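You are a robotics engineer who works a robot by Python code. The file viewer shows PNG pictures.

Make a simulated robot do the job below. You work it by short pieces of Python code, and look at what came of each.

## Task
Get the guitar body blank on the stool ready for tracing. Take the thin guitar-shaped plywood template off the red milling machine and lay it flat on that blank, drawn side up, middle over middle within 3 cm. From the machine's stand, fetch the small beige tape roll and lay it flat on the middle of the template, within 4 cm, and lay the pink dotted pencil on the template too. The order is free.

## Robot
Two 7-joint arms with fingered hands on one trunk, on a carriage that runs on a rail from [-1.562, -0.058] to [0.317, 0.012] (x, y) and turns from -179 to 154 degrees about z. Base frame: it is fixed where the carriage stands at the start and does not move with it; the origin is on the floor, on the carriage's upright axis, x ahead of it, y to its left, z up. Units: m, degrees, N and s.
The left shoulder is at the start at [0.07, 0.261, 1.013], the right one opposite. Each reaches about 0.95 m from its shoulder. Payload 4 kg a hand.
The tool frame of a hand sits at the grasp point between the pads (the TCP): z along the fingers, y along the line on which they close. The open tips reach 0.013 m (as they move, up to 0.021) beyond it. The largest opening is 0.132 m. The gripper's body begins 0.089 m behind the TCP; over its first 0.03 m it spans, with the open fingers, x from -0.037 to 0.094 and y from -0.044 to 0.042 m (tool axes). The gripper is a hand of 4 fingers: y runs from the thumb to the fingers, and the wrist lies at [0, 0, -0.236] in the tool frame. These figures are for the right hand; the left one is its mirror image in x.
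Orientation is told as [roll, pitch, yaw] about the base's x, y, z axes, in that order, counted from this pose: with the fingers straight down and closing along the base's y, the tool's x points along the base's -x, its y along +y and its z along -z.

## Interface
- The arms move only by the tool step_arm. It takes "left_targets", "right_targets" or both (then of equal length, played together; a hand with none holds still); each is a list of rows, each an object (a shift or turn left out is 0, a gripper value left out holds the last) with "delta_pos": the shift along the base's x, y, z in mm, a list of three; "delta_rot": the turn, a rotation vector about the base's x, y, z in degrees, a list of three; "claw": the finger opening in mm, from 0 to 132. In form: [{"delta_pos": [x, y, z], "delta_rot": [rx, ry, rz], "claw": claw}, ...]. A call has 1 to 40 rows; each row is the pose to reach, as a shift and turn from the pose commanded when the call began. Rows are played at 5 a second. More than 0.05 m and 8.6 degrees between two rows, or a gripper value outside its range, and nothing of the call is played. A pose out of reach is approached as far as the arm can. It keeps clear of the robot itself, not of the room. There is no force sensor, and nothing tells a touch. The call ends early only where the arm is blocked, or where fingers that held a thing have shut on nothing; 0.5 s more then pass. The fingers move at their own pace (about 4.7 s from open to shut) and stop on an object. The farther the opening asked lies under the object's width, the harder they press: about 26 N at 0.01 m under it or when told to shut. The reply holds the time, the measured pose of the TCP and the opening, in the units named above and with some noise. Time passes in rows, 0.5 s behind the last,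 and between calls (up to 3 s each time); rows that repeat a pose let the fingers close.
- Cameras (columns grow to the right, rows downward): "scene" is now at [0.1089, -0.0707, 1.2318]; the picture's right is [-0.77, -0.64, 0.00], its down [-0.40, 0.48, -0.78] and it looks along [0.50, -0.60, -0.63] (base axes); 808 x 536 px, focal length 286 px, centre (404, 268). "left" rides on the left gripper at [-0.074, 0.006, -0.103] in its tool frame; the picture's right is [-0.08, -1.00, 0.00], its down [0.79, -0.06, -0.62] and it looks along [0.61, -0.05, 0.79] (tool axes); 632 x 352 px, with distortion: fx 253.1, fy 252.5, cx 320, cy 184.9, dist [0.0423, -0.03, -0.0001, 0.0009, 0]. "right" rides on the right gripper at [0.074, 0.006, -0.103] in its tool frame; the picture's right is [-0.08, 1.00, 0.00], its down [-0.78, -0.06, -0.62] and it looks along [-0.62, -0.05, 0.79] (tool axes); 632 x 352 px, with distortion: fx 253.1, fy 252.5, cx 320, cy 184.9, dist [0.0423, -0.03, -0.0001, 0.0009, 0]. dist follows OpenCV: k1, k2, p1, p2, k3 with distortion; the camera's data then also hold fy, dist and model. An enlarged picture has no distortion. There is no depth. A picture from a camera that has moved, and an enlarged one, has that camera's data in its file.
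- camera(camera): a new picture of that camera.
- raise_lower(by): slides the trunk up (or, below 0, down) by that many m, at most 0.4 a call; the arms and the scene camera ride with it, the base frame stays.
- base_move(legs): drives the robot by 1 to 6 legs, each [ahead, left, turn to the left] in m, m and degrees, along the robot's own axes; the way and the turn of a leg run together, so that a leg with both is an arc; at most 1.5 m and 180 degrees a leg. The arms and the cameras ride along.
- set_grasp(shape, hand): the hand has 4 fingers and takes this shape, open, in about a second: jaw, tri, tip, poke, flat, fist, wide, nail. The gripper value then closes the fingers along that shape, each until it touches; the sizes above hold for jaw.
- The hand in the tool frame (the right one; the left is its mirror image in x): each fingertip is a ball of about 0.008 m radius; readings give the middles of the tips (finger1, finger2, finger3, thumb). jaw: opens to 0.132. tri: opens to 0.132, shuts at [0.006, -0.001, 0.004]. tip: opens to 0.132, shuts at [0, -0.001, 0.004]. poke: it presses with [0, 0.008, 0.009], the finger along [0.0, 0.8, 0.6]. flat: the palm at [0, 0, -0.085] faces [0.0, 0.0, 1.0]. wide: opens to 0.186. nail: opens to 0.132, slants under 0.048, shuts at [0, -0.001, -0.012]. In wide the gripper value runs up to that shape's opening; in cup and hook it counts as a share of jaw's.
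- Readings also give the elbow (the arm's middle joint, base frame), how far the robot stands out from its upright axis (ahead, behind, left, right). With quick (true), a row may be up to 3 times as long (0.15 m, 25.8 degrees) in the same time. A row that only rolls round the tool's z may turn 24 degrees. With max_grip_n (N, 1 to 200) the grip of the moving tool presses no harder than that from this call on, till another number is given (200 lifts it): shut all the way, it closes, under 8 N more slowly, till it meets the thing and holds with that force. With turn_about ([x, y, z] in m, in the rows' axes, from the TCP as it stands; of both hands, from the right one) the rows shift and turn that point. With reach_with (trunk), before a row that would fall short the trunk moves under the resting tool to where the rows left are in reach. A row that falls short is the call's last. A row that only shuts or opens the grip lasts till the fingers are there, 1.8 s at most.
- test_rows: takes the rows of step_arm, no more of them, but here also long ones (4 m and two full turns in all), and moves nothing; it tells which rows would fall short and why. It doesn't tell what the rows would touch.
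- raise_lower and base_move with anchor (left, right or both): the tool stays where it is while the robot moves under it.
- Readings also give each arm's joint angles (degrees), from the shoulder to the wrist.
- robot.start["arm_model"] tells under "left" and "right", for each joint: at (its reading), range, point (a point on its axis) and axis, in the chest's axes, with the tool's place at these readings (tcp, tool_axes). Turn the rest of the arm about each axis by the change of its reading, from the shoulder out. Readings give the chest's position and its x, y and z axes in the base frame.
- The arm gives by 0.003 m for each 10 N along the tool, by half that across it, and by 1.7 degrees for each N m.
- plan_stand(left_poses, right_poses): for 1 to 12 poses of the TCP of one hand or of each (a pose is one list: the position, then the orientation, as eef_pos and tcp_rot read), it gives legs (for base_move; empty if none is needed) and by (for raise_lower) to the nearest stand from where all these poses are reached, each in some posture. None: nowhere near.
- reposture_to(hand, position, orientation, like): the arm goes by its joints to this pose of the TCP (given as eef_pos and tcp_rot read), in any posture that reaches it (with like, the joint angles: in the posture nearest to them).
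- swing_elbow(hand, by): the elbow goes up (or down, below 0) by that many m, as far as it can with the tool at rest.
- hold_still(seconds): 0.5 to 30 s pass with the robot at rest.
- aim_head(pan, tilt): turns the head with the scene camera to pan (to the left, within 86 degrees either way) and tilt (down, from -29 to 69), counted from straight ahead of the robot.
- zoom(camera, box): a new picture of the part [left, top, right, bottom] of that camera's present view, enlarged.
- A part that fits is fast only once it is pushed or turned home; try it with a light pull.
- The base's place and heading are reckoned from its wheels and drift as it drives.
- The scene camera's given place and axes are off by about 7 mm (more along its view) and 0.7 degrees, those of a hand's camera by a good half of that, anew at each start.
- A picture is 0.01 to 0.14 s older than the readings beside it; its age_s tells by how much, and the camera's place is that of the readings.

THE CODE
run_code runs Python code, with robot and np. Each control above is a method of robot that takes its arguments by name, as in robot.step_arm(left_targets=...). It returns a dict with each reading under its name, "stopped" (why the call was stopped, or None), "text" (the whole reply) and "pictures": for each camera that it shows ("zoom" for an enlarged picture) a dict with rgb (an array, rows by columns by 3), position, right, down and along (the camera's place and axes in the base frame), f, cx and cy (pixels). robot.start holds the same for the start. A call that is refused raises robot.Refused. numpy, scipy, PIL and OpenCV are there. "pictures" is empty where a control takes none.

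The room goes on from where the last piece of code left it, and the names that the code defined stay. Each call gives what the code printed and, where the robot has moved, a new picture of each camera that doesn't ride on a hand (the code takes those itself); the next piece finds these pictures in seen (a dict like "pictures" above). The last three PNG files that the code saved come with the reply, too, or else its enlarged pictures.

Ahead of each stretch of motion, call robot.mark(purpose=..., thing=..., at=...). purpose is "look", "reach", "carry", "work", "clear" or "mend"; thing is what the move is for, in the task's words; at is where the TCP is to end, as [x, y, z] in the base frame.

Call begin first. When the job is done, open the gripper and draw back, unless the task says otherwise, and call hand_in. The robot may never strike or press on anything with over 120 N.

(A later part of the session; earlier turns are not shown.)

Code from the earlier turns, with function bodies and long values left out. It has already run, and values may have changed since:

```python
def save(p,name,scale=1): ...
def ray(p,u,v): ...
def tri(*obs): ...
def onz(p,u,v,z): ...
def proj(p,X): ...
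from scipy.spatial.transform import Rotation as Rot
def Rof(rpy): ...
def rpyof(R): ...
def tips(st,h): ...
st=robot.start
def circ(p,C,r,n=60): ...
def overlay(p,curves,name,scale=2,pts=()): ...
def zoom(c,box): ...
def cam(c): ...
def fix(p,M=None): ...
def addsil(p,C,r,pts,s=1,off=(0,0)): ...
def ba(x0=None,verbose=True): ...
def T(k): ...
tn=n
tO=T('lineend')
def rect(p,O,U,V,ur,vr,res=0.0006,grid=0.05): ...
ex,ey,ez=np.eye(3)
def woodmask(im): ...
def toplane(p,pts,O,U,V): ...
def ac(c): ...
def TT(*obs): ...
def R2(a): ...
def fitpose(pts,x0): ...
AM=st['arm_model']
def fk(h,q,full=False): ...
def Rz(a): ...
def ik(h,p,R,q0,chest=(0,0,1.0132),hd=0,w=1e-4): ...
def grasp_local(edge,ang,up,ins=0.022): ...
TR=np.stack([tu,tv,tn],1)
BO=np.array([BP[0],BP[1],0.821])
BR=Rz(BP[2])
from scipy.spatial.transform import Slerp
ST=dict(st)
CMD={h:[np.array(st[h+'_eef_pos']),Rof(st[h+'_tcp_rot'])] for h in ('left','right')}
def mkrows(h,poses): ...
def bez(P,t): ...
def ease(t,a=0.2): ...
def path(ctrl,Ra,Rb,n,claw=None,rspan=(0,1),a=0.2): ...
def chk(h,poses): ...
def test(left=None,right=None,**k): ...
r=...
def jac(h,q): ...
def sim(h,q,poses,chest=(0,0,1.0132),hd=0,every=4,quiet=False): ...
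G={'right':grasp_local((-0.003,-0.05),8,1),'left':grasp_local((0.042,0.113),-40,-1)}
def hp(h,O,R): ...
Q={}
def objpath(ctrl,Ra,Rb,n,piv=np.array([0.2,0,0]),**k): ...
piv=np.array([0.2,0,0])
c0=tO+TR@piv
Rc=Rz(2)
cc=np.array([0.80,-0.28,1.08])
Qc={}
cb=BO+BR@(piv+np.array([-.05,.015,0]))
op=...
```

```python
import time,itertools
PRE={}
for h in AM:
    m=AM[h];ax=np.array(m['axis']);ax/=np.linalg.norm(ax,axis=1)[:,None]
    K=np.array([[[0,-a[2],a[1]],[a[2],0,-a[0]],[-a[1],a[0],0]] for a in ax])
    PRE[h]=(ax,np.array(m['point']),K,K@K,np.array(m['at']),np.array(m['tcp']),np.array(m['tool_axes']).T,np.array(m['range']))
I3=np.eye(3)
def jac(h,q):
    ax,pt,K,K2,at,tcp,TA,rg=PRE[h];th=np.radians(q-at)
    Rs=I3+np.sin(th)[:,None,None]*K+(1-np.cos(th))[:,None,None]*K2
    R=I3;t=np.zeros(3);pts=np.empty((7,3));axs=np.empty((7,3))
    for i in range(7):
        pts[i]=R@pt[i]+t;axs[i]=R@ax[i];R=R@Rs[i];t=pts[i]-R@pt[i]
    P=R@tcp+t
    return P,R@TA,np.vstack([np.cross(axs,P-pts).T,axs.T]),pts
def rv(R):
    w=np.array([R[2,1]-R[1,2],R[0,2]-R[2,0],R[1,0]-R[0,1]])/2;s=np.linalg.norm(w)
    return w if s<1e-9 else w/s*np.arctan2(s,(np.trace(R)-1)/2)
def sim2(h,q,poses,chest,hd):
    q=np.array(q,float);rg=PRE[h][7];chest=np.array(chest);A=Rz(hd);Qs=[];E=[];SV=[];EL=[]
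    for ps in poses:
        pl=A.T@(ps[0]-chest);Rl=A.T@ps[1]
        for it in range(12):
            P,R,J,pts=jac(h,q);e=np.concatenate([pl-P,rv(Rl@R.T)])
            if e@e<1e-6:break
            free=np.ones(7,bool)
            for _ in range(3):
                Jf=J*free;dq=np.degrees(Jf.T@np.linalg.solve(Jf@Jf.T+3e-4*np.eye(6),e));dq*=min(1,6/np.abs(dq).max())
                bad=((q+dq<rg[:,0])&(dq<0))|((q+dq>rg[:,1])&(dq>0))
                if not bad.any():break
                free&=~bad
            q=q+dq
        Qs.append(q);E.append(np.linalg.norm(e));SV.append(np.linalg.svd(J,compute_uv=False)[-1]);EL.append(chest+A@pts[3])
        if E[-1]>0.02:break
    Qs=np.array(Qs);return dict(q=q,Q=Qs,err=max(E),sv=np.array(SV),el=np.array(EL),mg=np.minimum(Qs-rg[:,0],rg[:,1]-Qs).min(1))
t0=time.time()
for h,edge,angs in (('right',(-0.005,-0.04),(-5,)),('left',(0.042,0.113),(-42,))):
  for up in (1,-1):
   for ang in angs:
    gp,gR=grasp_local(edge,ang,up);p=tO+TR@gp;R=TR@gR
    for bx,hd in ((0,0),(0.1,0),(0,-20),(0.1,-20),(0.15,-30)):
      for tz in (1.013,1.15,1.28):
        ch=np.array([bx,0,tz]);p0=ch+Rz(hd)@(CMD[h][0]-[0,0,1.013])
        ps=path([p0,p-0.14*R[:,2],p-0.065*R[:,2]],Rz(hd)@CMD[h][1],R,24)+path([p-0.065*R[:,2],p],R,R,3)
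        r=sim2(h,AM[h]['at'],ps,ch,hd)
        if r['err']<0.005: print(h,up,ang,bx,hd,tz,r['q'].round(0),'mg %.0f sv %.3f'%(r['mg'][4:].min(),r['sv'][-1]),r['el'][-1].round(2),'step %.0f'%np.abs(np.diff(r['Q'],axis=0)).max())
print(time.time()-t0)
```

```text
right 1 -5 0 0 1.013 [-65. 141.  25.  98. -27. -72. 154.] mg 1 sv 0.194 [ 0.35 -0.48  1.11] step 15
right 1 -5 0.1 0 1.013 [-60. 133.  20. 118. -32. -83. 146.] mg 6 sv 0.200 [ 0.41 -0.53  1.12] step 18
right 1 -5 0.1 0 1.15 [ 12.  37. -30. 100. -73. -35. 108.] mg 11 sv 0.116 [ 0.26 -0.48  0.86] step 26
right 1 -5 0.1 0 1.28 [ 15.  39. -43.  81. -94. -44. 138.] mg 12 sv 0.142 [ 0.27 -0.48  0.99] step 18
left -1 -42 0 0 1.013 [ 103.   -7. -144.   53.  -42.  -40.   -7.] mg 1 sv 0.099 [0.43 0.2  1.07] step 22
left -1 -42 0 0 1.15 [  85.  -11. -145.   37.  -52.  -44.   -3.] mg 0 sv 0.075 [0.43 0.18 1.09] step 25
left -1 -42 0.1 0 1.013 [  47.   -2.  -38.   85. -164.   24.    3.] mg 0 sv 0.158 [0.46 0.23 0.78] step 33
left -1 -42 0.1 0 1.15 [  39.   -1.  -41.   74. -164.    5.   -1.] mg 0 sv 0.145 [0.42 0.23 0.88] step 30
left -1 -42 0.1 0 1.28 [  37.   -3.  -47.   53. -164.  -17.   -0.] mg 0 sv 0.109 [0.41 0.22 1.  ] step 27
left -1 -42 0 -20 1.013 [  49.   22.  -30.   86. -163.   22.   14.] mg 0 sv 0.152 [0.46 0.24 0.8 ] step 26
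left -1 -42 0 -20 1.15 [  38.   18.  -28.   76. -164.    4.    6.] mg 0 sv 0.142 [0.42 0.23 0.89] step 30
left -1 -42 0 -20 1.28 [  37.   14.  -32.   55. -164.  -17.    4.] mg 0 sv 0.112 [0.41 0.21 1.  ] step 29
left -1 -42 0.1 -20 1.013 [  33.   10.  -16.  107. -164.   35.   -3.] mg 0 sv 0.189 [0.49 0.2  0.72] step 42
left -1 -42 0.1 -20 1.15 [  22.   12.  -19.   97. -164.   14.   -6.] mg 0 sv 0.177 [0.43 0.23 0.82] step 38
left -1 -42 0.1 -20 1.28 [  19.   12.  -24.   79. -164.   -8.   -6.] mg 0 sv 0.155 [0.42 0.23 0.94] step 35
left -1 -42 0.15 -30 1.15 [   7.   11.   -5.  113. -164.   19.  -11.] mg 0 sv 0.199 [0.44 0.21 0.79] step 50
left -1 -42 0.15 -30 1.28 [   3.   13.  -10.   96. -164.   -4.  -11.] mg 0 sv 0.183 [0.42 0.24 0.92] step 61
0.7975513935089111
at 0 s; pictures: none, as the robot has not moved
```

```python
def iks(h,p,R,ch,hd,n=25,seed=0):
    rng=np.random.default_rng(seed);rg=PRE[h][7];out=[]
    for k in range(n):
        q=np.array([rng.uniform(0,70),rng.uniform(0,60),rng.uniform(-70,30),80,rng.uniform(-140,140),rng.uniform(-80,80),rng.uniform(-150,150)])
        for _ in range(6):
            r=sim2(h,q,[(p,R)],ch,hd);q=r['q']
            if r['err']<0.0015:break
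        if r['err']<0.0015 and all(np.abs(q-o).max()>12 for o in out): out.append(q)
    return out
t0=time.time()
GG={('right',u):grasp_local((-0.005,-0.04),-3,u) for u in (1,-1)};GG.update({('left',u):grasp_local((0.042,0.113),-42,u) for u in (1,-1)})
cb=BO+BR@(piv+np.array([-.046,.016,0]))
for bx0,hd0,tz in ((0,0,1.18),(0,-15,1.18),(0.08,-15,1.2)):
  ch0=np.array([bx0,0,tz])
  sols={k:iks(k[0],tO+TR@g[0],TR@g[1],ch0,hd0) for k,g in GG.items()}
  for bx,hd,tz1 in ((-0.55,-35,tz),(-0.65,-30,1.05),(-0.6,-40,1.05)):
    print('pick',bx0,hd0,tz,'place',bx,hd,tz1)
    ch=np.array([bx,-0.02,tz1]);cc=np.array([0.86,-0.28,1.06]);Rc=Rz(5)
    op1=objpath([c0,c0+0.04*tn,cc],TR,Rc,6)
    op2=objpath([ch+Rz(hd-hd0)@(cc-ch0),cb+0.1*ez,cb],Rz(hd-hd0)@Rc,BR,14)
    for k,g in GG.items():
        best=[]
        for q in sols[k]:
            r1=sim2(k[0],q,[(tO+TR@g[0],TR@g[1])]+[(O+R@g[0],R@g[1]) for O,R in op1],ch0,hd0);r2=sim2(k[0],r1['q'],[(O+R@g[0],R@g[1]) for O,R in op2],ch,hd)
            if max(r1['err'],r2['err'])<0.004: best.append((min(r1['mg'].min(),r2['mg'].min()),min(r1['sv'].min(),r2['sv'].min()),q,r2['q'],r1['el'][0],np.abs(np.r_[r1['Q'][:,5],r2['Q'][:,5]]).min()))
        best.sort(key=lambda b:-b[0])
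        for b in best[:2]: print('   ',k,'%d/%d'%(len(best),len(sols[k])),'mg %.0f sv %.3f j6 %.0f'%(b[0],b[1],b[5]),b[2].round(0),b[3].round(0),b[4].round(2))
print(time.time()-t0)
```

```text
7.  75. -16. -86.] [ 52. -23. -58.  26. -69. -47. 108.] [0.32 0.11 0.94]
    ('left', -1) 2/10 mg 0 sv 0.057 j6 2 [  44.  -23.  -25.   36.  -25.   17. -161.] [ 53. -23. -60.  26. -67. -47. -71.] [0.33 0.1  0.96]
    ('left', -1) 2/10 mg 0 sv 0.057 j6 2 [  44.  -20.  -34.   40.   -6.   13. -171.] [ 52. -23. -59.  26. -69. -47. -71.] [0.33 0.12 0.95]
pick 0 0 1.18 place -0.6 -40 1.05
    ('right', 1) 8/10 mg 28 sv 0.063 j6 2 [ 30.  36. -42.  76. -85. -32. 131.] [ 57.  18. -58.  33. -14.  40.  65.] [ 0.25 -0.46  0.92]
    ('right', 1) 8/10 mg 21 sv 0.066 j6 1 [ 19.  -2.   2.  83. -25.   1.  23.] [  71.   26. -103.   49.   46.   35.   38.] [ 0.22 -0.25  0.84]
    ('right', -1) 10/15 mg 20 sv 0.065 j6 1 [  19.   -3.    3.   81.  -33.    3. -149.] [  68.   25.  -96.   46.   37.   35. -137.] [ 0.22 -0.25  0.84]
    ('right', -1) 10/15 mg 19 sv 0.055 j6 4 [  20.   20.   -9.   78. -124.   -9.  -35.] [  55.    2.   16.   23.  -94.   58. -105.] [ 0.22 -0.38  0.86]
    ('left', 1) 7/9 mg 0 sv 0.077 j6 2 [ 44. -20. -34.  40.  -8.  13.  10.] [ 33. -21. -28.  52. -90. -44.  89.] [0.33 0.12 0.95]
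    ('left', 1) 7/9 mg 0 sv 0.081 j6 4 [ 45. -18. -38.  43.   4.  11.   2.] [ 33. -21. -28.  52. -90. -44.  89.] [0.33 0.13 0.95]
    ('left', -1) 2/10 mg 0 sv 0.067 j6 2 [  44.  -23.  -25.   36.  -25.   17. -161.] [ 36. -18. -36.  52. -81. -49. -91.] [0.33 0.1  0.96]
    ('left', -1) 2/10 mg 0 sv 0.077 j6 2 [  44.  -20.  -34.   40.   -6.   13. -171.] [ 33. -21. -28.  52. -90. -44. -91.] [0.33 0.12 0.95]
pick 0 -15 1.18 place -0.55 -35 1.18
    ('right', 1) 8/10 mg 25 sv 0.014 j6 2 [  41.   16.  -44.   59. -109.  -22.  146.] [ 43.  19. -40.  27. -22.  51.  55.] [ 0.23 -0.41  0.92]
    ('right', 1) 8/10 mg 12 sv 0.056 j6 2 [ 28. -11. -11.  71.   1.   2.  -5.] [  58.   31. -102.   45.   51.   46.   28.] [ 0.21 -0.25  0.87]
    ('right', -1) 7/11 mg 17 sv 0.044 j6 31 [  72.   22. -114.   60.  -56.  -55.  -27.] [  68.   23. -126.   19. -120.  -59.   51.] [ 0.29 -0.47  1.06]
    ('right', -1) 7/11 mg 6 sv 0.051 j6 2 [  30.  -17.    2.   61.  -48.   14. -146.] [  45.   23.  -55.   30.   -4.   48. -130.] [ 0.23 -0.22  0.89]
    ('left', 1) 7/11 mg 0 sv 0.043 j6 7 [ 32. -12.  -7.  58. -66.  16.  52.] [ 47. -23. -93.  20. -48. -62. 126.] [0.33 0.1  0.89]
    ('left', 1) 7/11 mg 0 sv 0.043 j6 1 [ 32.  -4. -26.  70.   1.  -1.   0.] [ 47. -23. -93.  20. -49. -62. 126.] [0.34 0.14 0.88]
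    ('left', -1) 5/13 mg 0 sv 0.033 j6 8 [  50.   17.  -59.   58. -110.  -18.  -29.] [ 47. -23. -96.  19. -46. -62. -53.] [0.44 0.24 0.96]
    ('left', -1) 5/13 mg 0 sv 0.041 j6 3 [  33.   -6.  -20.   62.  -36.    7. -146.] [ 47. -23. -96.  19. -46. -62. -53.] [0.34 0.13 0.88]
pick 0 -15 1.18 place -0.65 -30 1.05
    ('right', 1) 8/10 mg 26 sv 0.014 j6 2 [  41.   16.  -44.   59. -109.  -22.  146.] [ 54.  28. -56.  39.  -9.  35.  63.] [ 0.23 -0.41  0.92]
    ('right', 1) 8/10 mg 12 sv 0.059 j6 2 [ 28. -11. -11.  71.   1.   2.  -5.] [ 49.  25. -21.  56. 109. -37. -73.] [ 0.21 -0.25  0.87]
    ('right', -1) 7/11 mg 23 sv 0.066 j6 20 [  72.   22. -114.   60.  -56.  -55.  -27.] [  83.   28. -124.   30. -125.  -46.   56.] [ 0.29 -0.47  1.06]
    ('right', -1) 7/11 mg 6 sv 0.075 j6 1 [  30.  -17.    2.   61.  -48.   14. -146.] [  57.   31.  -69.   44.   10.   33. -125.] [ 0.23 -0.22  0.89]
    ('left', 1) 7/11 mg 3 sv 0.050 j6 16 [  53.   19.  -65.   58. -101.  -21.  148.] [ 57. -20. -77.  28. -50. -52. 111.] [0.45 0.25 0.97]
    ('left', 1) 7/11 mg 2 sv 0.044 j6 7 [ 32. -12.  -7.  58. -66.  16.  52.] [ 55. -21. -71.  27. -56. -50. 110.] [0.33 0.1  0.89]
    ('left', -1) 5/13 mg 5 sv 0.063 j6 35 [ 67.  21. -96.  57. -77. -36. -32.] [  63.  -18. -101.   31.  -28.  -57.  -63.] [0.48 0.25 1.04]
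    ('left', -1) 5/13 mg 2 sv 0.033 j6 8 [  50.   17.  -59.   58. -110.  -18.  -29.] [ 55. -21. -73.  27. -55. -50. -69.] [0.44 0.24 0.96]
pick 0 -15 1.18 place -0.6 -40 1.05
    ('right', 1) 8/10 mg 26 sv 0.014 j6 2 [  41.   16.  -44.   59. -109.  -22.  146.] [ 58.  19. -63.  35.  -9.  39.  63.] [ 0.23 -0.41  0.92]
    ('right', 1) 8/10 mg 12 sv 0.050 j6 2 [ 28. -11. -11.  71.   1.   2.  -5.] [ 53.  17. -27.  52. 111. -40. -76.] [ 0.21 -0.25  0.87]
    ('right', -1) 7/11 mg 21 sv 0.057 j6 19 [  72.   22. -114.   60.  -56.  -55.  -27.] [  82.   17. -126.   26. -126.  -49.   60.] [ 0.29 -0.47  1.06]
    ('right', -1) 7/11 mg 6 sv 0.066 j6 1 [  30.  -17.    2.   61.  -48.   14. -146.] [  61.   22.  -76.   39.   10.   36. -124.] [ 0.23 -0.22  0.89]
    ('left', 1) 7/11 mg 17 sv 0.050 j6 16 [  53.   19.  -65.   58. -101.  -21.  148.] [ 50.  -6. -72.  55. -48. -67.  98.] [0.45 0.25 0.97]
    ('left', 1) 7/11 mg 11 sv 0.044 j6 7 [ 32. -12.  -7.  58. -66.  16.  52.] [ 46.  -7. -65.  54. -54. -64.  95.] [0.33 0.1  0.89]
    ('left', -1) 5/13 mg 21 sv 0.098 j6 35 [ 67.  21. -96.  57. -77. -36. -32.] [ 62.  -2. -96.  58. -27. -76. -71.] [0.48 0.25 1.04]
    ('left', -1) 5/13 mg 16 sv 0.033 j6 8 [  50.   17.  -59.   58. -110.  -18.  -29.] [ 47.  -7. -67.  54. -52. -64. -83.] [0.44 0.24 0.96]
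pick 0.08 -15 1.2 place -0.55 -35 1.2
    ('right', 1) 11/11 mg 15 sv 0.040 j6 1 [ 15.  -8. -13.  88.  -2.  -1.  -1.] [  55.   27. -100.   35.   47.   50.   33.] [ 0.22 -0.25  0.85]
    ('right', 1) 11/11 mg 15 sv 0.035 j6 2 [ 16.  -8. -12.  84. -20.   2.  16.] [ 51.  24. -85.  30.  30.  50.  39.] [ 0.22 -0.25  0.85]
    ('right', -1) 8/12 mg 11 sv 0.030 j6 1 [  16.   -8.  -12.   83.  -23.    3. -161.] [  50.   23.  -82.   27.   26.   51. -140.] [ 0.22 -0.24  0.85]
    ('right', -1) 8/12 mg 11 sv 0.015 j6 3 [  16.  -12.   -4.   78.  -52.   11. -137.] [  47.   17.  -55.   15.   -4.   56. -132.] [ 0.23 -0.22  0.86]
pick 0.08 -15 1.2 place -0.65 -30 1.05
    ('right', 1) 11/11 mg 26 sv 0.061 j6 1 [  28.   21.  -40.   76. -102.  -23.  134.] [ 54.  28. -57.  40.  -7.  35.  63.] [ 0.23 -0.43  0.9 ]
    ('right', 1) 11/11 mg 15 sv 0.043 j6 1 [ 15.  -8. -13.  88.  -2.  -1.  -1.] [ 50.  26. -24.  56. 112. -36. -74.] [ 0.22 -0.25  0.85]
    ('right', -1) 9/12 mg 19 sv 0.067 j6 24 [  72.   30. -120.   78.  -55.  -66.  -33.] [  83.   28. -128.   30. -121.  -47.   56.] [ 0.34 -0.51  1.08]
    ('right', -1) 9/12 mg 11 sv 0.071 j6 1 [  16.   -8.  -12.   83.  -23.    3. -161.] [  67.   35.  -93.   52.   44.   32. -144.] [ 0.22 -0.24  0.85]
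    ('left', 1) 7/11 mg 1 sv 0.047 j6 9 [  34.   15.  -45.   73. -103.  -14.  126.] [ 53. -22. -64.  27. -63. -48. 109.] [0.45 0.25 0.91]
    ('left', 1) 7/11 mg 1 sv 0.048 j6 7 [ 19. -12. -11.  74. -75.  13.  60.] [ 53. -22. -64.  27. -63. -48. 109.] [0.34 0.11 0.87]
    ('left', -1) 4/12 mg 5 sv 0.065 j6 55 [  73.   22. -117.   75.  -57.  -55.  -41.] [  68.  -18. -114.   34.  -15.  -60.  -59.] [0.57 0.26 1.08]
    ('left', -1) 4/12 mg 1 sv 0.050 j6 9 [  19.  -14.   -9.   73.  -77.   15. -120.] [ 53. -22. -64.  26. -64. -48. -70.] [0.33 0.11 0.87]
pick 0.08 -15 1.2 place -0.6 -40 1.05
    ('right', 1) 11/11 mg 26 sv 0.061 j6 1 [  28.   21.  -40.   76. -102.  -23.  134.] [ 58.  20. -66.  36.  -5.  38.  62.] [ 0.23 -0.43  0.9 ]
    ('right', 1) 11/11 mg 15 sv 0.038 j6 1 [ 15.  -8. -13.  88.  -2.  -1.  -1.] [ 54.  18. -28.  52. 113. -40. -77.] [ 0.22 -0.25  0.85]
    ('right', -1) 12/12 mg 18 sv 0.057 j6 24 [  72.   30. -120.   78.  -55.  -66.  -33.] [  83.   17. -129.   25. -123.  -50.   59.] [ 0.34 -0.51  1.08]
    ('right', -1) 12/12 mg 11 sv 0.065 j6 1 [  16.   -8.  -12.   83.  -23.    3. -161.] [  70.   25. -102.   48.   45.   35. -141.] [ 0.22 -0.24  0.85]
    ('left', 1) 7/11 mg 13 sv 0.047 j6 9 [  34.   15.  -45.   73. -103.  -14.  126.] [ 43. -10. -58.  54. -60. -60.  93.] [0.45 0.25 0.91]
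    ('left', 1) 7/11 mg 11 sv 0.048 j6 7 [ 19. -12. -11.  74. -75.  13.  60.] [ 43. -10. -57.  54. -61. -60.  93.] [0.34 0.11 0.87]
    ('left', -1) 4/12 mg 21 sv 0.128 j6 55 [  73.   22. -117.   75.  -57.  -55.  -41.] [  69.   -2. -110.   61.  -15.  -80.  -63.] [0.57 0.26 1.08]
    ('left', -1) 4/12 mg 9 sv 0.050 j6 9 [  19.  -14.   -9.   73.  -77.   15. -120.] [ 43. -10. -57.  53. -61. -60. -87.] [0.33 0.11 0.87]
4.229473352432251
at 0 s; pictures: none, as the robot has not moved
```

```python
G={'right':grasp_local((-0.005,-0.045),0,1),'left':grasp_local((0.042,0.113),-42,-1)}
def iksolve(h,p,R,q,ch,hd):
    for _ in range(12):
        r=sim2(h,q,[(p,R)],ch,hd);q=r['q']
        if r['err']<0.0011:break
    return q,r['err']
def jpath(h,qa,qb,n,ch,hd,pa=None,pb=None,claw=None):
    out=[]
    def F(q):
        P,R,_,_=jac(h,q);return np.array(ch)+Rz(hd)@P,Rz(hd)@R
    A_,B_=F(qa),F(qb);pa=pa or A_;pb=pb or B_
    for i in range(1,n+1):
        e=ease(i/n);P,R=F(qa+(qb-qa)*e)
        P=P+(1-e)*(pa[0]-A_[0])+e*(pb[0]-B_[0]);w=(1-e)*rv(pa[1]@A_[1].T)+e*rv(pb[1]@B_[1].T)
        R=Rot.from_rotvec(w).as_matrix()@Rot.from_matrix(R).as_matrix()
        out.append((P,R,None if claw is None else claw[0]+(claw[1]-claw[0])*min(1,i/(n-2))))
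    return out
for bx0,hd0,tz in ((0.0,-18,1.21),(0.06,-18,1.21),(0.06,-12,1.21)):
    ch0=np.array([bx0,0,tz]);print(bx0,hd0,tz)
    for h,qg in (('right',[25,55,-45,85,-80,-35,125]),('left',[70,30,-105,70,-65,-40,-32])):
        p,R=hp(h,tO,TR);pre=p-0.075*R[:,2]
        qb,e=iksolve(h,pre,R,np.array(qg,float),ch0,hd0)
        ps=jpath(h,np.array(AM[h]['at']),qb,22,ch0,hd0)+path([pre,p],R,R,3)
        r=sim2(h,AM[h]['at'],ps,ch0,hd0)
        print(h,qb.round(0),e,'->',r['q'].round(0),'err %.3f mg %.0f svmin %.3f'%(r['err'],r['mg'][4:].min(),r['sv'].min()),r['el'][-1].round(2),r['el'][:,2].min().round(2),'step %.0f'%np.abs(np.diff(r['Q'],axis=0)).max())
        if bx0==0: print(np.array([x[0] for x in ps[::3]]).round(2).tolist())
        ch=np.array([-0.58,-0.02,1.04]);hd=-40;cc=np.array([0.86,-0.28,1.06]);Rc=Rz(5)
        op1=objpath([c0,c0+0.04*tn,cc],TR,Rc,6);op2=objpath([ch+Rz(hd-hd0)@(cc-ch0),cb+0.1*ez,cb],Rz(hd-hd0)@Rc,BR,14)
        r1=sim2(h,r['q'],[hp(h,*o) for o in op1],ch0,hd0);r2=sim2(h,r1['q'],[hp(h,*o) for o in op2],ch,hd)
        for x in (r1,r2): print('      ',x['q'].round(0),'err %.3f mg %.0f svmin %.3f'%(x['err'],x['mg'].min(),x['sv'].min()),x['el'][-1].round(2))
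```

```text
0.0 -18 1.21
right [  41.   24.  -62.   67. -101.  -32.  149.] 0.00010147816088925929 -> [  48.   15.  -57.   50. -115.  -27.  163.] err 0.001 mg 9 svmin 0.025 [ 0.23 -0.43  0.98] 0.94 step 17
[[0.27, -0.61, 1.4], [0.25, -0.72, 1.34], [0.24, -0.85, 1.19], [0.29, -0.9, 1.01], [0.42, -0.83, 0.87], [0.58, -0.65, 0.82], [0.69, -0.42, 0.89], [0.7, -0.33, 0.94], [0.77, -0.32, 0.96]]
       [ 47.  35. -65.  97. -31. -30.  87.] err 0.001 mg 14 svmin 0.042 [ 0.16 -0.53  1.  ]
       [ 56.  20. -53.  34. -23.  45.  70.] err 0.000 mg 32 svmin 0.067 [-0.52 -0.54  0.86]
left [  66.   33. -107.   74.  -69.  -50.  -38.] 6.52266901155676e-06 -> [  67.   23. -103.   57.  -74.  -42.  -29.] err 0.001 mg 25 svmin 0.038 [0.49 0.24 1.07] 1.06 step 9
[[0.6, -0.15, 1.35], [0.66, -0.17, 1.29], [0.74, -0.21, 1.18], [0.79, -0.24, 1.08], [0.81, -0.24, 1.01], [0.8, -0.21, 0.97], [0.77, -0.16, 0.95], [0.75, -0.13, 0.95], [0.81, -0.18, 0.96]]
       [ 71.  30. -99.  98. -31. -54. -70.] err 0.001 mg 45 svmin 0.111 [0.5  0.28 1.1 ]
       [ 64.  -2. -99.  62. -24. -80. -71.] err 0.001 mg 21 svmin 0.134 [-0.13 -0.11  0.87]
0.06 -18 1.21
right [ 33.  30. -59.  80. -96. -33. 140.] 8.688328004467165e-06 -> [  37.   20.  -48.   67. -112.  -23.  151.] err 0.001 mg 19 svmin 0.021 [ 0.23 -0.44  0.94] 0.91 step 11
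       [  17.   -7.    7.  107. -139.   46.  139.] err 0.001 mg 16 svmin 0.042 [ 0.19 -0.27  0.86]
       [ 54.   5.  11.  26. -91.  61.  78.] err 0.001 mg 17 svmin 0.063 [-0.48 -0.5   0.85]
left [  63.   35. -107.   86.  -66.  -56.  -48.] 1.9230171053797825e-05 -> [  67.   27. -107.   72.  -64.  -50.  -42.] err 0.001 mg 26 svmin 0.045 [0.55 0.26 1.07] 1.06 step 11
       [  71.   30. -103.  107.  -31.  -64.  -73.] err 0.001 mg 37 svmin 0.141 [0.56 0.28 1.09]
       [  65.   -2. -101.   62.  -22.  -81.  -70.] err 0.001 mg 21 svmin 0.134 [-0.13 -0.11  0.88]
0.06 -12 1.21
right [ 27.  37. -55.  85. -93. -36. 137.] 0.00017261622701410993 -> [  28.   24.  -36.   74. -115.  -19.  148.] err 0.001 mg 18 svmin 0.016 [ 0.23 -0.44  0.91] 0.89 step 10
       [  14.   -5.   14.  112. -138.   47.  140.] err 0.000 mg 18 svmin 0.039 [ 0.19 -0.27  0.86]
       [ 54.   5.  13.  26. -92.  62.  78.] err 0.001 mg 18 svmin 0.063 [-0.47 -0.5   0.85]
left [  64.   27. -107.   80.  -67.  -52.  -45.] 0.0007719883710350946 -> [  67.   18. -106.   64.  -68.  -45.  -38.] err 0.001 mg 25 svmin 0.041 [0.52 0.26 1.06] 1.05 step 10
       [  71.   23. -101.  102.  -30.  -60.  -74.] err 0.001 mg 42 svmin 0.125 [0.53 0.28 1.09]
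       [  64.   -2. -100.   62.  -23.  -80.  -71.] err 0.001 mg 21 svmin 0.134 [-0.13 -0.11  0.87]
at 0 s; pictures: none, as the robot has not moved
```

```python
def path2(ctrl,Ra,Rb,n,twist=0,tw_axis=None,claw=None,rspan=(0,1)):
    ps=path(ctrl,Ra,Rb,n,claw,rspan);out=[]
    for i,(p,R,c) in enumerate(ps):
        e=ease((i+1)/n);out.append((p,R@Rz(twist*4*e*(1-e)),c))
    return out
def evalfull(h,g,bx0,hd0,tz,twist,rspan,place=(-0.58,-40,1.04),n=40):
    ch0=np.array([bx0,0,tz]);p,R=tO+TR@g[0],TR@g[1];pre=p-0.075*R[:,2];p0=ch0+Rz(hd0)@(CMD[h][0]-[0,0,1.013])
    ps=path2([p0,p-0.15*R[:,2],pre],Rz(hd0)@CMD[h][1],R,n,twist,rspan=rspan)+path([pre,p],R,R,4)
    r=sim2(h,AM[h]['at'],ps,ch0,hd0)
    if r['err']>0.005: return None
    ch=np.array([place[0],-0.02,place[2]]);hd=place[1];cc=np.array([0.86,-0.28,1.06]);Rc=Rz(5)
    op1=objpath([c0,c0+0.04*tn,cc],TR,Rc,8);op2=objpath([ch+Rz(hd-hd0)@(cc-ch0),cb+0.1*ez,cb],Rz(hd-hd0)@Rc,BR,14)
    r1=sim2(h,r['q'],[(O+R@g[0],R@g[1]) for O,R in op1],ch0,hd0);r2=sim2(h,r1['q'],[(O+R@g[0],R@g[1]) for O,R in op2],ch,hd)
    if max(r1['err'],r2['err'])>0.005: return None
    return r,r1,r2
for h,up,ang,edge in (('right',1,4,(-0.005,-0.045)),('right',-1,4,(-0.005,-0.045)),('left',-1,-42,(0.042,0.113))):
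  g=grasp_local(edge,ang,up)
  for bx0,hd0,tz in ((0.0,-18,1.2),(0.08,-18,1.2)):
    for twist in (-40,0,40):
      for rspan in ((0,1),(0,0.7)):
        o=evalfull(h,g,bx0,hd0,tz,twist,rspan)
        if o: 
            r,r1,r2=o;print(h,up,bx0,twist,rspan,r['q'].round(0),'mg %.0f st %.0f el %.2f| mg %.0f sv %.3f st %.0f el %.2f'%(r['mg'][8:].min(),np.abs(np.diff(r['Q'],axis=0)).max(),r['el'][:,2].min(),min(r1['mg'].min(),r2['mg'].min()),min(r1['sv'].min(),r2['sv'].min()),np.abs(np.diff(np.vstack([r1['Q'],r2['Q']]),axis=0)).max(),r1['el'][:,2].min()))
```

```text
at 0 s; pictures: none, as the robot has not moved
```

```python
for h,up,ang,edge in (('right',1,4,(-0.005,-0.045)),('left',-1,-42,(0.042,0.113))):
    g=grasp_local(edge,ang,up);bx0,hd0,tz=0,-18,1.2
    ch0=np.array([bx0,0,tz]);p,R=tO+TR@g[0],TR@g[1];pre=p-0.075*R[:,2];p0=ch0+Rz(hd0)@(CMD[h][0]-[0,0,1.013])
    ps=path2([p0,p-0.15*R[:,2],pre],Rz(hd0)@CMD[h][1],R,40,0)+path([pre,p],R,R,4)
    r=sim2(h,AM[h]['at'],ps,ch0,hd0);print(r['err'],len(r['Q']));print(np.c_[r['Q'].round(0),r['sv'],r['el']][::2].round(3))
```

```text
0.04938969889867759 31
[[ -5.    146.      4.     65.    -36.    108.     78.      0.136  -0.023  -0.486   1.505]
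 [ -5.    145.      4.     66.    -35.    106.     80.      0.14   -0.026  -0.49    1.502]
 [ -4.    143.      4.     70.    -34.    102.     85.      0.146  -0.032  -0.497   1.496]
 [ -4.    140.      5.     76.    -32.     95.     90.      0.154  -0.04   -0.509   1.486]
 [ -3.    137.      5.     82.    -30.     86.     96.      0.163  -0.049  -0.525   1.472]
 [ -3.    133.      5.     89.    -29.     76.    101.      0.167  -0.055  -0.541   1.454]
 [ -4.    129.      5.     95.    -29.     65.    105.      0.167  -0.057  -0.557   1.435]
 [ -6.    126.      5.    101.    -29.     54.    108.      0.161  -0.056  -0.573   1.415]
 [-10.    122.      6.    106.    -30.     42.    110.      0.15   -0.049  -0.589   1.393]
 [-17.    119.      8.    110.    -30.     29.    110.      0.138  -0.036  -0.603   1.368]
 [-27.    116.     14.    113.    -29.     16.    109.      0.125  -0.017  -0.617   1.338]
 [-44.    113.     27.    115.    -27.      4.    104.      0.106   0.007  -0.631   1.294]
 [-63.    114.     46.    110.    -74.     -1.    152.      0.03    0.041  -0.635   1.26 ]
 [-66.    123.     38.    106.    -70.    -20.    153.      0.072   0.094  -0.622   1.267]
 [-66.    139.     23.    103.    -63.    -45.    160.      0.146   0.177  -0.578   1.292]
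 [-66.    144.     19.    103.    -59.    -56.    163.      0.174   0.198  -0.562   1.298]]
0.0009750478440012417 44
[[ 130.      -3.    -118.      24.     -47.     115.     -63.       0.053    0.413    0.092    1.425]
 [ 130.       0.    -117.      30.     -47.     111.     -60.       0.067    0.418    0.11     1.43 ]
 [ 131.       5.    -115.      40.     -48.     104.     -55.       0.089    0.427    0.14     1.433]
 [ 131.      11.    -113.      50.     -49.      96.     -49.       0.114    0.437    0.178    1.432]
 [ 130.      18.    -112.      62.     -51.      85.     -43.       0.139    0.447    0.219    1.424]
 [ 129.      24.    -112.      71.     -54.      75.     -38.       0.158    0.454    0.256    1.412]
 [ 127.      29.    -113.      79.     -58.      65.     -33.       0.171    0.459    0.287    1.397]
 [ 126.      33.    -114.      86.     -62.      55.     -27.       0.175    0.462    0.314    1.381]
 [ 124.      37.    -116.      92.     -69.      45.     -21.       0.165    0.464    0.335    1.366]
 [ 123.      39.    -118.      97.     -76.      34.     -13.       0.136    0.465    0.35     1.353]
 [ 123.      40.    -123.     100.     -89.      24.      -0.       0.09     0.465    0.356    1.348]
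 [ 119.      42.    -121.     104.    -114.      21.      25.       0.077    0.472    0.361    1.328]
 [ 105.      46.    -108.     108.    -137.      26.      40.       0.115    0.483    0.378    1.264]
 [  91.      48.     -96.     110.    -155.      29.      49.       0.148    0.485    0.388    1.202]
 [  64.      48.     -70.     108.    -162.      29.      38.       0.157    0.463    0.394    1.091]
 [  41.      40.     -46.     104.    -163.      24.      23.       0.161    0.419    0.375    0.99 ]
 [  30.      32.     -34.      97.    -163.      15.      11.       0.162    0.381    0.341    0.931]
 [  27.      26.     -30.      91.    -162.       7.       6.       0.16     0.364    0.311    0.907]
 [  27.      22.     -28.      86.    -164.       2.       5.       0.159    0.359    0.29     0.898]
 [  27.      20.     -27.      84.    -164.       0.       4.       0.158    0.358    0.279    0.896]
 [  29.      19.     -28.      81.    -164.      -1.       4.       0.154    0.368    0.268    0.901]
 [  36.      16.     -31.      70.    -164.      -3.       5.       0.136    0.399    0.235    0.924]]
at 0 s; pictures: none, as the robot has not moved
```

```python
def plan_all(h,g,bx0,hd0,tz,anch,dip,twist,rspan,place=(-0.58,-38,1.04),n=24,cc=np.array([0.88,-0.285,1.06])):
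    ch0=np.array([bx0,0,tz]);p,R=tO+TR@g[0],TR@g[1];pre=p-0.075*R[:,2];p0=ch0+Rz(hd0)@(CMD[h][0]-[0,0,1.013]);Ra=Rz(hd0)@CMD[h][1]
    ps=[]
    if anch:
        p1=p0-(tz-1.013)*ez;ps=path([p0,p1],Ra,Ra,max(2,n//6));p0=p1
    ps+=path2([p0,p0-dip*ez,p-0.15*R[:,2],pre],Ra,R,n,twist,rspan=rspan)+path([pre,p],R,R,max(1,n//8))
    ch=np.array([place[0],-0.02,place[2]]);hd=place[1];Rc=Rz(5)
    op1=objpath([c0,c0+0.04*tn,cc],TR,Rc,max(3,n//5));op2=objpath([ch+Rz(hd-hd0)@(cc-ch0),cb+0.1*ez,cb],Rz(hd-hd0)@Rc,BR,max(7,n//3))
    k=len(ps);ps+=[(O+R@g[0],R@g[1]) for O,R in op1]
    rel=[(Rz(-hd0)@(x[0]-ch0),Rz(-hd0)@x[1]) for x in ps]+[(Rz(-hd)@(O+R@g[0]-ch),Rz(-hd)@R@g[1]) for O,R in op2]
    return rel,k
G={'right':grasp_local((-0.005,-0.045),2,1),'left':grasp_local((0.042,0.113),-42,-1)}
for h in G:
  for bx0,hd0,tz in ((0.11,0,1.2),(0.08,-10,1.2)):
   for anch in (0,1):
    for dip in (0.0,0.15):
     for twist in (-30,0,30):
      for rspan in ((0,1),(0,0.7)):
        rel,k=plan_all(h,G[h],bx0,hd0,tz,anch,dip,twist,rspan,n=40)
        r=sim2(h,AM[h]['at'],rel,np.zeros(3),0)
        if r['err']<0.005 and r['mg'][10:].min()>3: print(h,bx0,hd0,anch,dip,twist,rspan,r['Q'][k-1].round(0),r['q'].round(0),'mg %.0f st %.0f el %.2f sv %.3f'%(r['mg'][10:].min(),np.abs(np.diff(r['Q'],axis=0)).max(),tz+r['el'][:k+8,2].min(),r['sv'][k-5:].min()))
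```

```text
right 0.08 -10 0 0.15 30 (0, 1) [ 14.  -6.   1.  81. -64.  16.  60.] [ 58.  26. -64.  38.  -8.  44.  66.] mg 17 st 30 el 0.83 sv 0.071
right 0.08 -10 1 0.15 -30 (0, 1) [  27.   31.  -42.   80. -102.  -23.  141.] [ 57.  24. -59.  37. -16.  45.  69.] mg 18 st 20 el 0.91 sv 0.063
right 0.08 -10 1 0.15 0 (0, 1) [  28.   32.  -44.   80. -100.  -25.  141.] [ 56.  24. -57.  36. -17.  46.  69.] mg 17 st 18 el 0.91 sv 0.067
right 0.08 -10 1 0.15 30 (0, 1) [  28.   32.  -44.   80. -100.  -25.  141.] [ 56.  24. -57.  36. -17.  46.  69.] mg 17 st 18 el 0.91 sv 0.067
at 0 s; pictures: none, as the robot has not moved
```

```python
def natpath(h,qa,qb,base,Ra,ch,hd):
    # TCP follows base's positions; orientation comes from near-linear joint motion
    n=len(base);A=Rz(hd);out=[];Rb=base[-1][1];Qs=[]
    wa=rv(Ra@(A@jac(h,qa)[1]).T);wb=rv(Rb@(A@jac(h,qb)[1]).T)
    for i,b in enumerate(base):
        e=ease((i+1)/n);q0=qa+(qb-qa)*e;q=q0.copy();pl=A.T@(b[0]-ch)
        for it in range(25):
            P,R,J,_=jac(h,q);Jp=J[:3];Ji=Jp.T@np.linalg.inv(Jp@Jp.T+1e-4*I3)
            q=q+0.6*np.degrees(Ji@(pl-P))+0.3*(np.eye(7)-Ji@Jp)@(q0-q)
        R=Rot.from_rotvec((1-e)*wa+e*wb).as_matrix()@A@Rot.from_matrix(jac(h,q)[1]).as_matrix()
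        out.append((b[0],Rb if i==n-1 else R,b[2]));Qs.append(q)
    return out
QG={'right':[25,55,-50,90,-80,-38,125],'left':[70,30,-105,70,-65,-45,-32]}
def plan_all(h,g,bx0,hd0,tz,anch,dip,place=(-0.58,-38,1.04),n=24,cc=np.array([0.88,-0.285,1.06])):
    ch0=np.array([bx0,0,tz]);p,R=tO+TR@g[0],TR@g[1];pre=p-0.075*R[:,2];p0=ch0+Rz(hd0)@(CMD[h][0]-[0,0,1.013]);Ra=Rz(hd0)@CMD[h][1]
    ps=[];qa=np.array(AM[h]['at'])
    if anch:
        p1=p0-(tz-1.013)*ez;ps=path([p0,p1],Ra,Ra,max(2,n//6));p0=p1;qa=sim2(h,qa,ps,ch0,hd0)['q']
    qb,_=iksolve(h,pre,R,np.array(QG[h],float),ch0,hd0)
    ps+=natpath(h,qa,qb,path([p0,p0-dip*ez,p-0.14*R[:,2],pre],Ra,R,n),Ra,ch0,hd0)+path([pre,p],R,R,max(1,n//8))
    ch=np.array([place[0],-0.02,place[2]]);hd=place[1];Rc=Rz(5)
    op1=objpath([c0,c0+0.04*tn,cc],TR,Rc,max(3,n//5));op2=objpath([ch+Rz(hd-hd0)@(cc-ch0),cb+0.1*ez,cb],Rz(hd-hd0)@Rc,BR,max(7,n//3))
    k=len(ps);ps+=[(O+R@g[0],R@g[1]) for O,R in op1]
    rel=[(Rz(-hd0)@(x[0]-ch0),Rz(-hd0)@x[1]) for x in ps]+[(Rz(-hd)@(O+R@g[0]-ch),Rz(-hd)@R@g[1]) for O,R in op2]
    return rel,k
for bx0,hd0,tz in ((0.11,0,1.2),(0.07,-14,1.21)):
  for anch in (0,1):
    for h in G:
      for dip in ((0.05,0.18) if h=='right' else (0.05,)):
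        rel,k=plan_all(h,G[h],bx0,hd0,tz,anch,dip,n=40)
        r=sim2(h,AM[h]['at'],rel,np.zeros(3),0)
        print(h,bx0,hd0,anch,dip,end=' ')
        if r['err']<0.005: print(r['Q'][k-1].round(0),r['q'].round(0),'mg %.0f st %.0f el %.2f sv %.3f'%(r['mg'][10:].min(),np.abs(np.diff(r['Q'],axis=0)).max(),tz+r['el'][:k+8,2].min(),r['sv'][k-5:].min()))
        else: print('fail')
        rel,k=plan_all(h,G[h],bx0,hd0,tz,anch,dip,n=22)
        t=robot.test_rows(**{h+'_targets':mkrows(h,[(p+[0,0,1.013],R) for p,R in rel])});print('      ',t['text'].split('\n')[0][:200])
```

```text
right 0.11 0 0 0.05 [ 19.  50. -47.  94. -84. -40. 134.] [ 54.  21. -45.  33. -31.  49.  73.] mg 17 st 14 el 0.96 sv 0.069
       every row is in reach
right 0.11 0 0 0.18 [ 19.  50. -47.  94. -84. -40. 134.] [ 54.  21. -45.  33. -31.  49.  73.] mg 17 st 14 el 0.96 sv 0.069
       every row is in reach
left 0.11 0 0 0.05 [  67.    5. -107.   62.  -69.  -43.  -40.] [  64.   -5. -100.   59.  -24.  -78.  -71.] mg 17 st 11 el 1.03 sv 0.115
       every row is in reach
right 0.11 0 1 0.05 [ 18.  50. -45.  94. -85. -39. 134.] [ 55.  21. -47.  33. -29.  49.  73.] mg 16 st 14 el 0.96 sv 0.069
       every row is in reach
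right 0.11 0 1 0.18 [ 17.  49. -44.  94. -85. -39. 134.] [ 55.  21. -47.  33. -29.  48.  72.] mg 16 st 14 el 0.96 sv 0.069
       right hand would fall short: row 18, 19, 20, 21, 22, 23, 24, 25, 26, 27, 28, 29, 30, 31, 32, 33, 34, 35, 36, 37, 38 (row 18: joint 7 at its end (1 is at the shoulder); short by 0.003 m and 2.0 degrees
left 0.11 0 1 0.05 [  69.    4. -111.   63.  -66.  -45.  -39.] [  66.   -5. -103.   60.  -20.  -79.  -69.] mg 18 st 11 el 1.04 sv 0.119
       every row is in reach
right 0.07 -14 0 0.05 fail
       every row is in reach
right 0.07 -14 0 0.18 fail
       every row is in reach
left 0.07 -14 0 0.05 [  66.   22. -105.   69.  -66.  -47.  -42.] [  64.   -5. -100.   59.  -24.  -78.  -71.] mg 17 st 11 el 1.05 sv 0.127
       every row is in reach
right 0.07 -14 1 0.05 [  32.   26.  -44.   73. -111.  -22.  150.] [ 53.   8.   9.  27. -87.  63.  79.] mg 18 st 24 el 0.86 sv 0.020
       every row is in reach
right 0.07 -14 1 0.18 [  32.   26.  -45.   73. -111.  -22.  150.] [ 53.   8.   9.  27. -87.  63.  79.] mg 18 st 24 el 0.86 sv 0.020
       every row is in reach
left 0.07 -14 1 0.05 [  69.   21. -110.   69.  -64.  -50.  -41.] [  66.   -5. -104.   60.  -20.  -79.  -68.] mg 18 st 11 el 1.06 sv 0.128
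       every row is in reach
at 0 s; pictures: scene
```

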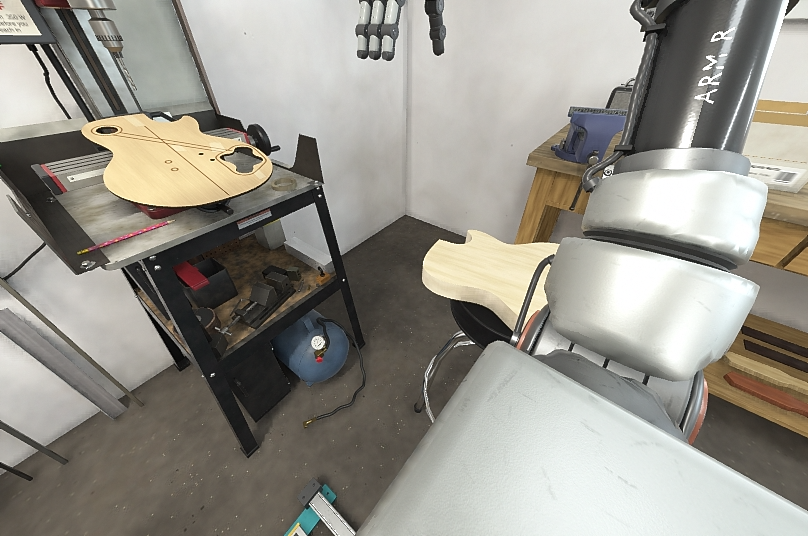

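```python
def upd(r,reset=False,show=True):
    for k,v in r.items():
        if k not in('pictures','text'): ST[k]=v
    if reset:
        for h in CMD: CMD[h]=[np.array(ST[h+'_eef_pos']),Rof(ST[h+'_tcp_rot'])]
    if show:
        print('stopped:',r.get('stopped'),'t',ST['time'],'base',ST['robot x, y, heading'],'chest',ST['chest position'])
        for h in CMD: print(' ',h,ST[h+'_eef_pos'],ST[h+'_tcp_rot'],'gap',ST[h+'_finger_gap'],'q',ST[h+'_joint angles'],'el',ST[h+'_elbow'])
        ex_=[l for l in r['text'].split('\n') if l.split(':')[0] not in st]
        if ex_: print(ex_)
    return r
def mark(purpose,thing,at): robot.mark(purpose=purpose,thing=thing,at=[round(float(x),3) for x in at])
TEMPL='thin guitar-shaped plywood template'
mark('reach',TEMPL,hp('right',tO,TR)[0])
upd(robot.aim_head(pan=-22,tilt=36),show=False)
Y1=zoom('scene',[230,110,580,342]);stY1=dict(ST);SY1=cam('scene')
upd(robot.raise_lower(by=0.19,anchor='both'),True)
Y2=zoom('scene',[250,170,560,376])
upd(robot.base_move(legs=[[0.11,0.004,0]]),True)
Y3=zoom('scene',[240,170,580,396])
save(Y1,'a.png',1.5);save(Y2,'b.png',1.5);save(Y3,'c.png',1.5)
```

```text
stopped: None t 4.6 base [0.0002, -0.0021, 0.0] chest [-0.0005, -0.0002, 1.2025]
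  left [0.6063, 0.0468, 1.1601] [0.1, 0.0, 0.1] gap 0.1319 q [121.9, 10.6, -117.4, 62.1, -53.0, 88.4, -46.6] el [0.3951, 0.3047, 1.3861]
  right [0.4383, -0.4874, 1.2074] [-0.1, 0.0, -0.1] gap 0.1317 q [-1.6, 133.7, -3.0, 93.4, -46.5, 83.9, 90.4] el [0.1076, -0.5305, 1.456]
stopped: None t 6.4 base [0.1093, 0.0039, 0.0] chest [0.1089, 0.005, 1.203]
  left [0.7158, 0.0511, 1.1621] [0.0, -0.1, 0.1] gap 0.1319 q [122.0, 10.6, -117.4, 62.0, -53.0, 88.5, -46.6] el [0.5025, 0.3049, 1.3879]
  right [0.5491, -0.4831, 1.2082] [-0.1, -0.1, -0.1] gap 0.1317 q [-1.6, 133.7, -3.0, 93.3, -46.4, 83.9, 90.4] el [0.2174, -0.5308, 1.4591]
at 6 s; pictures: scene, a.png, b.png, c.png
```

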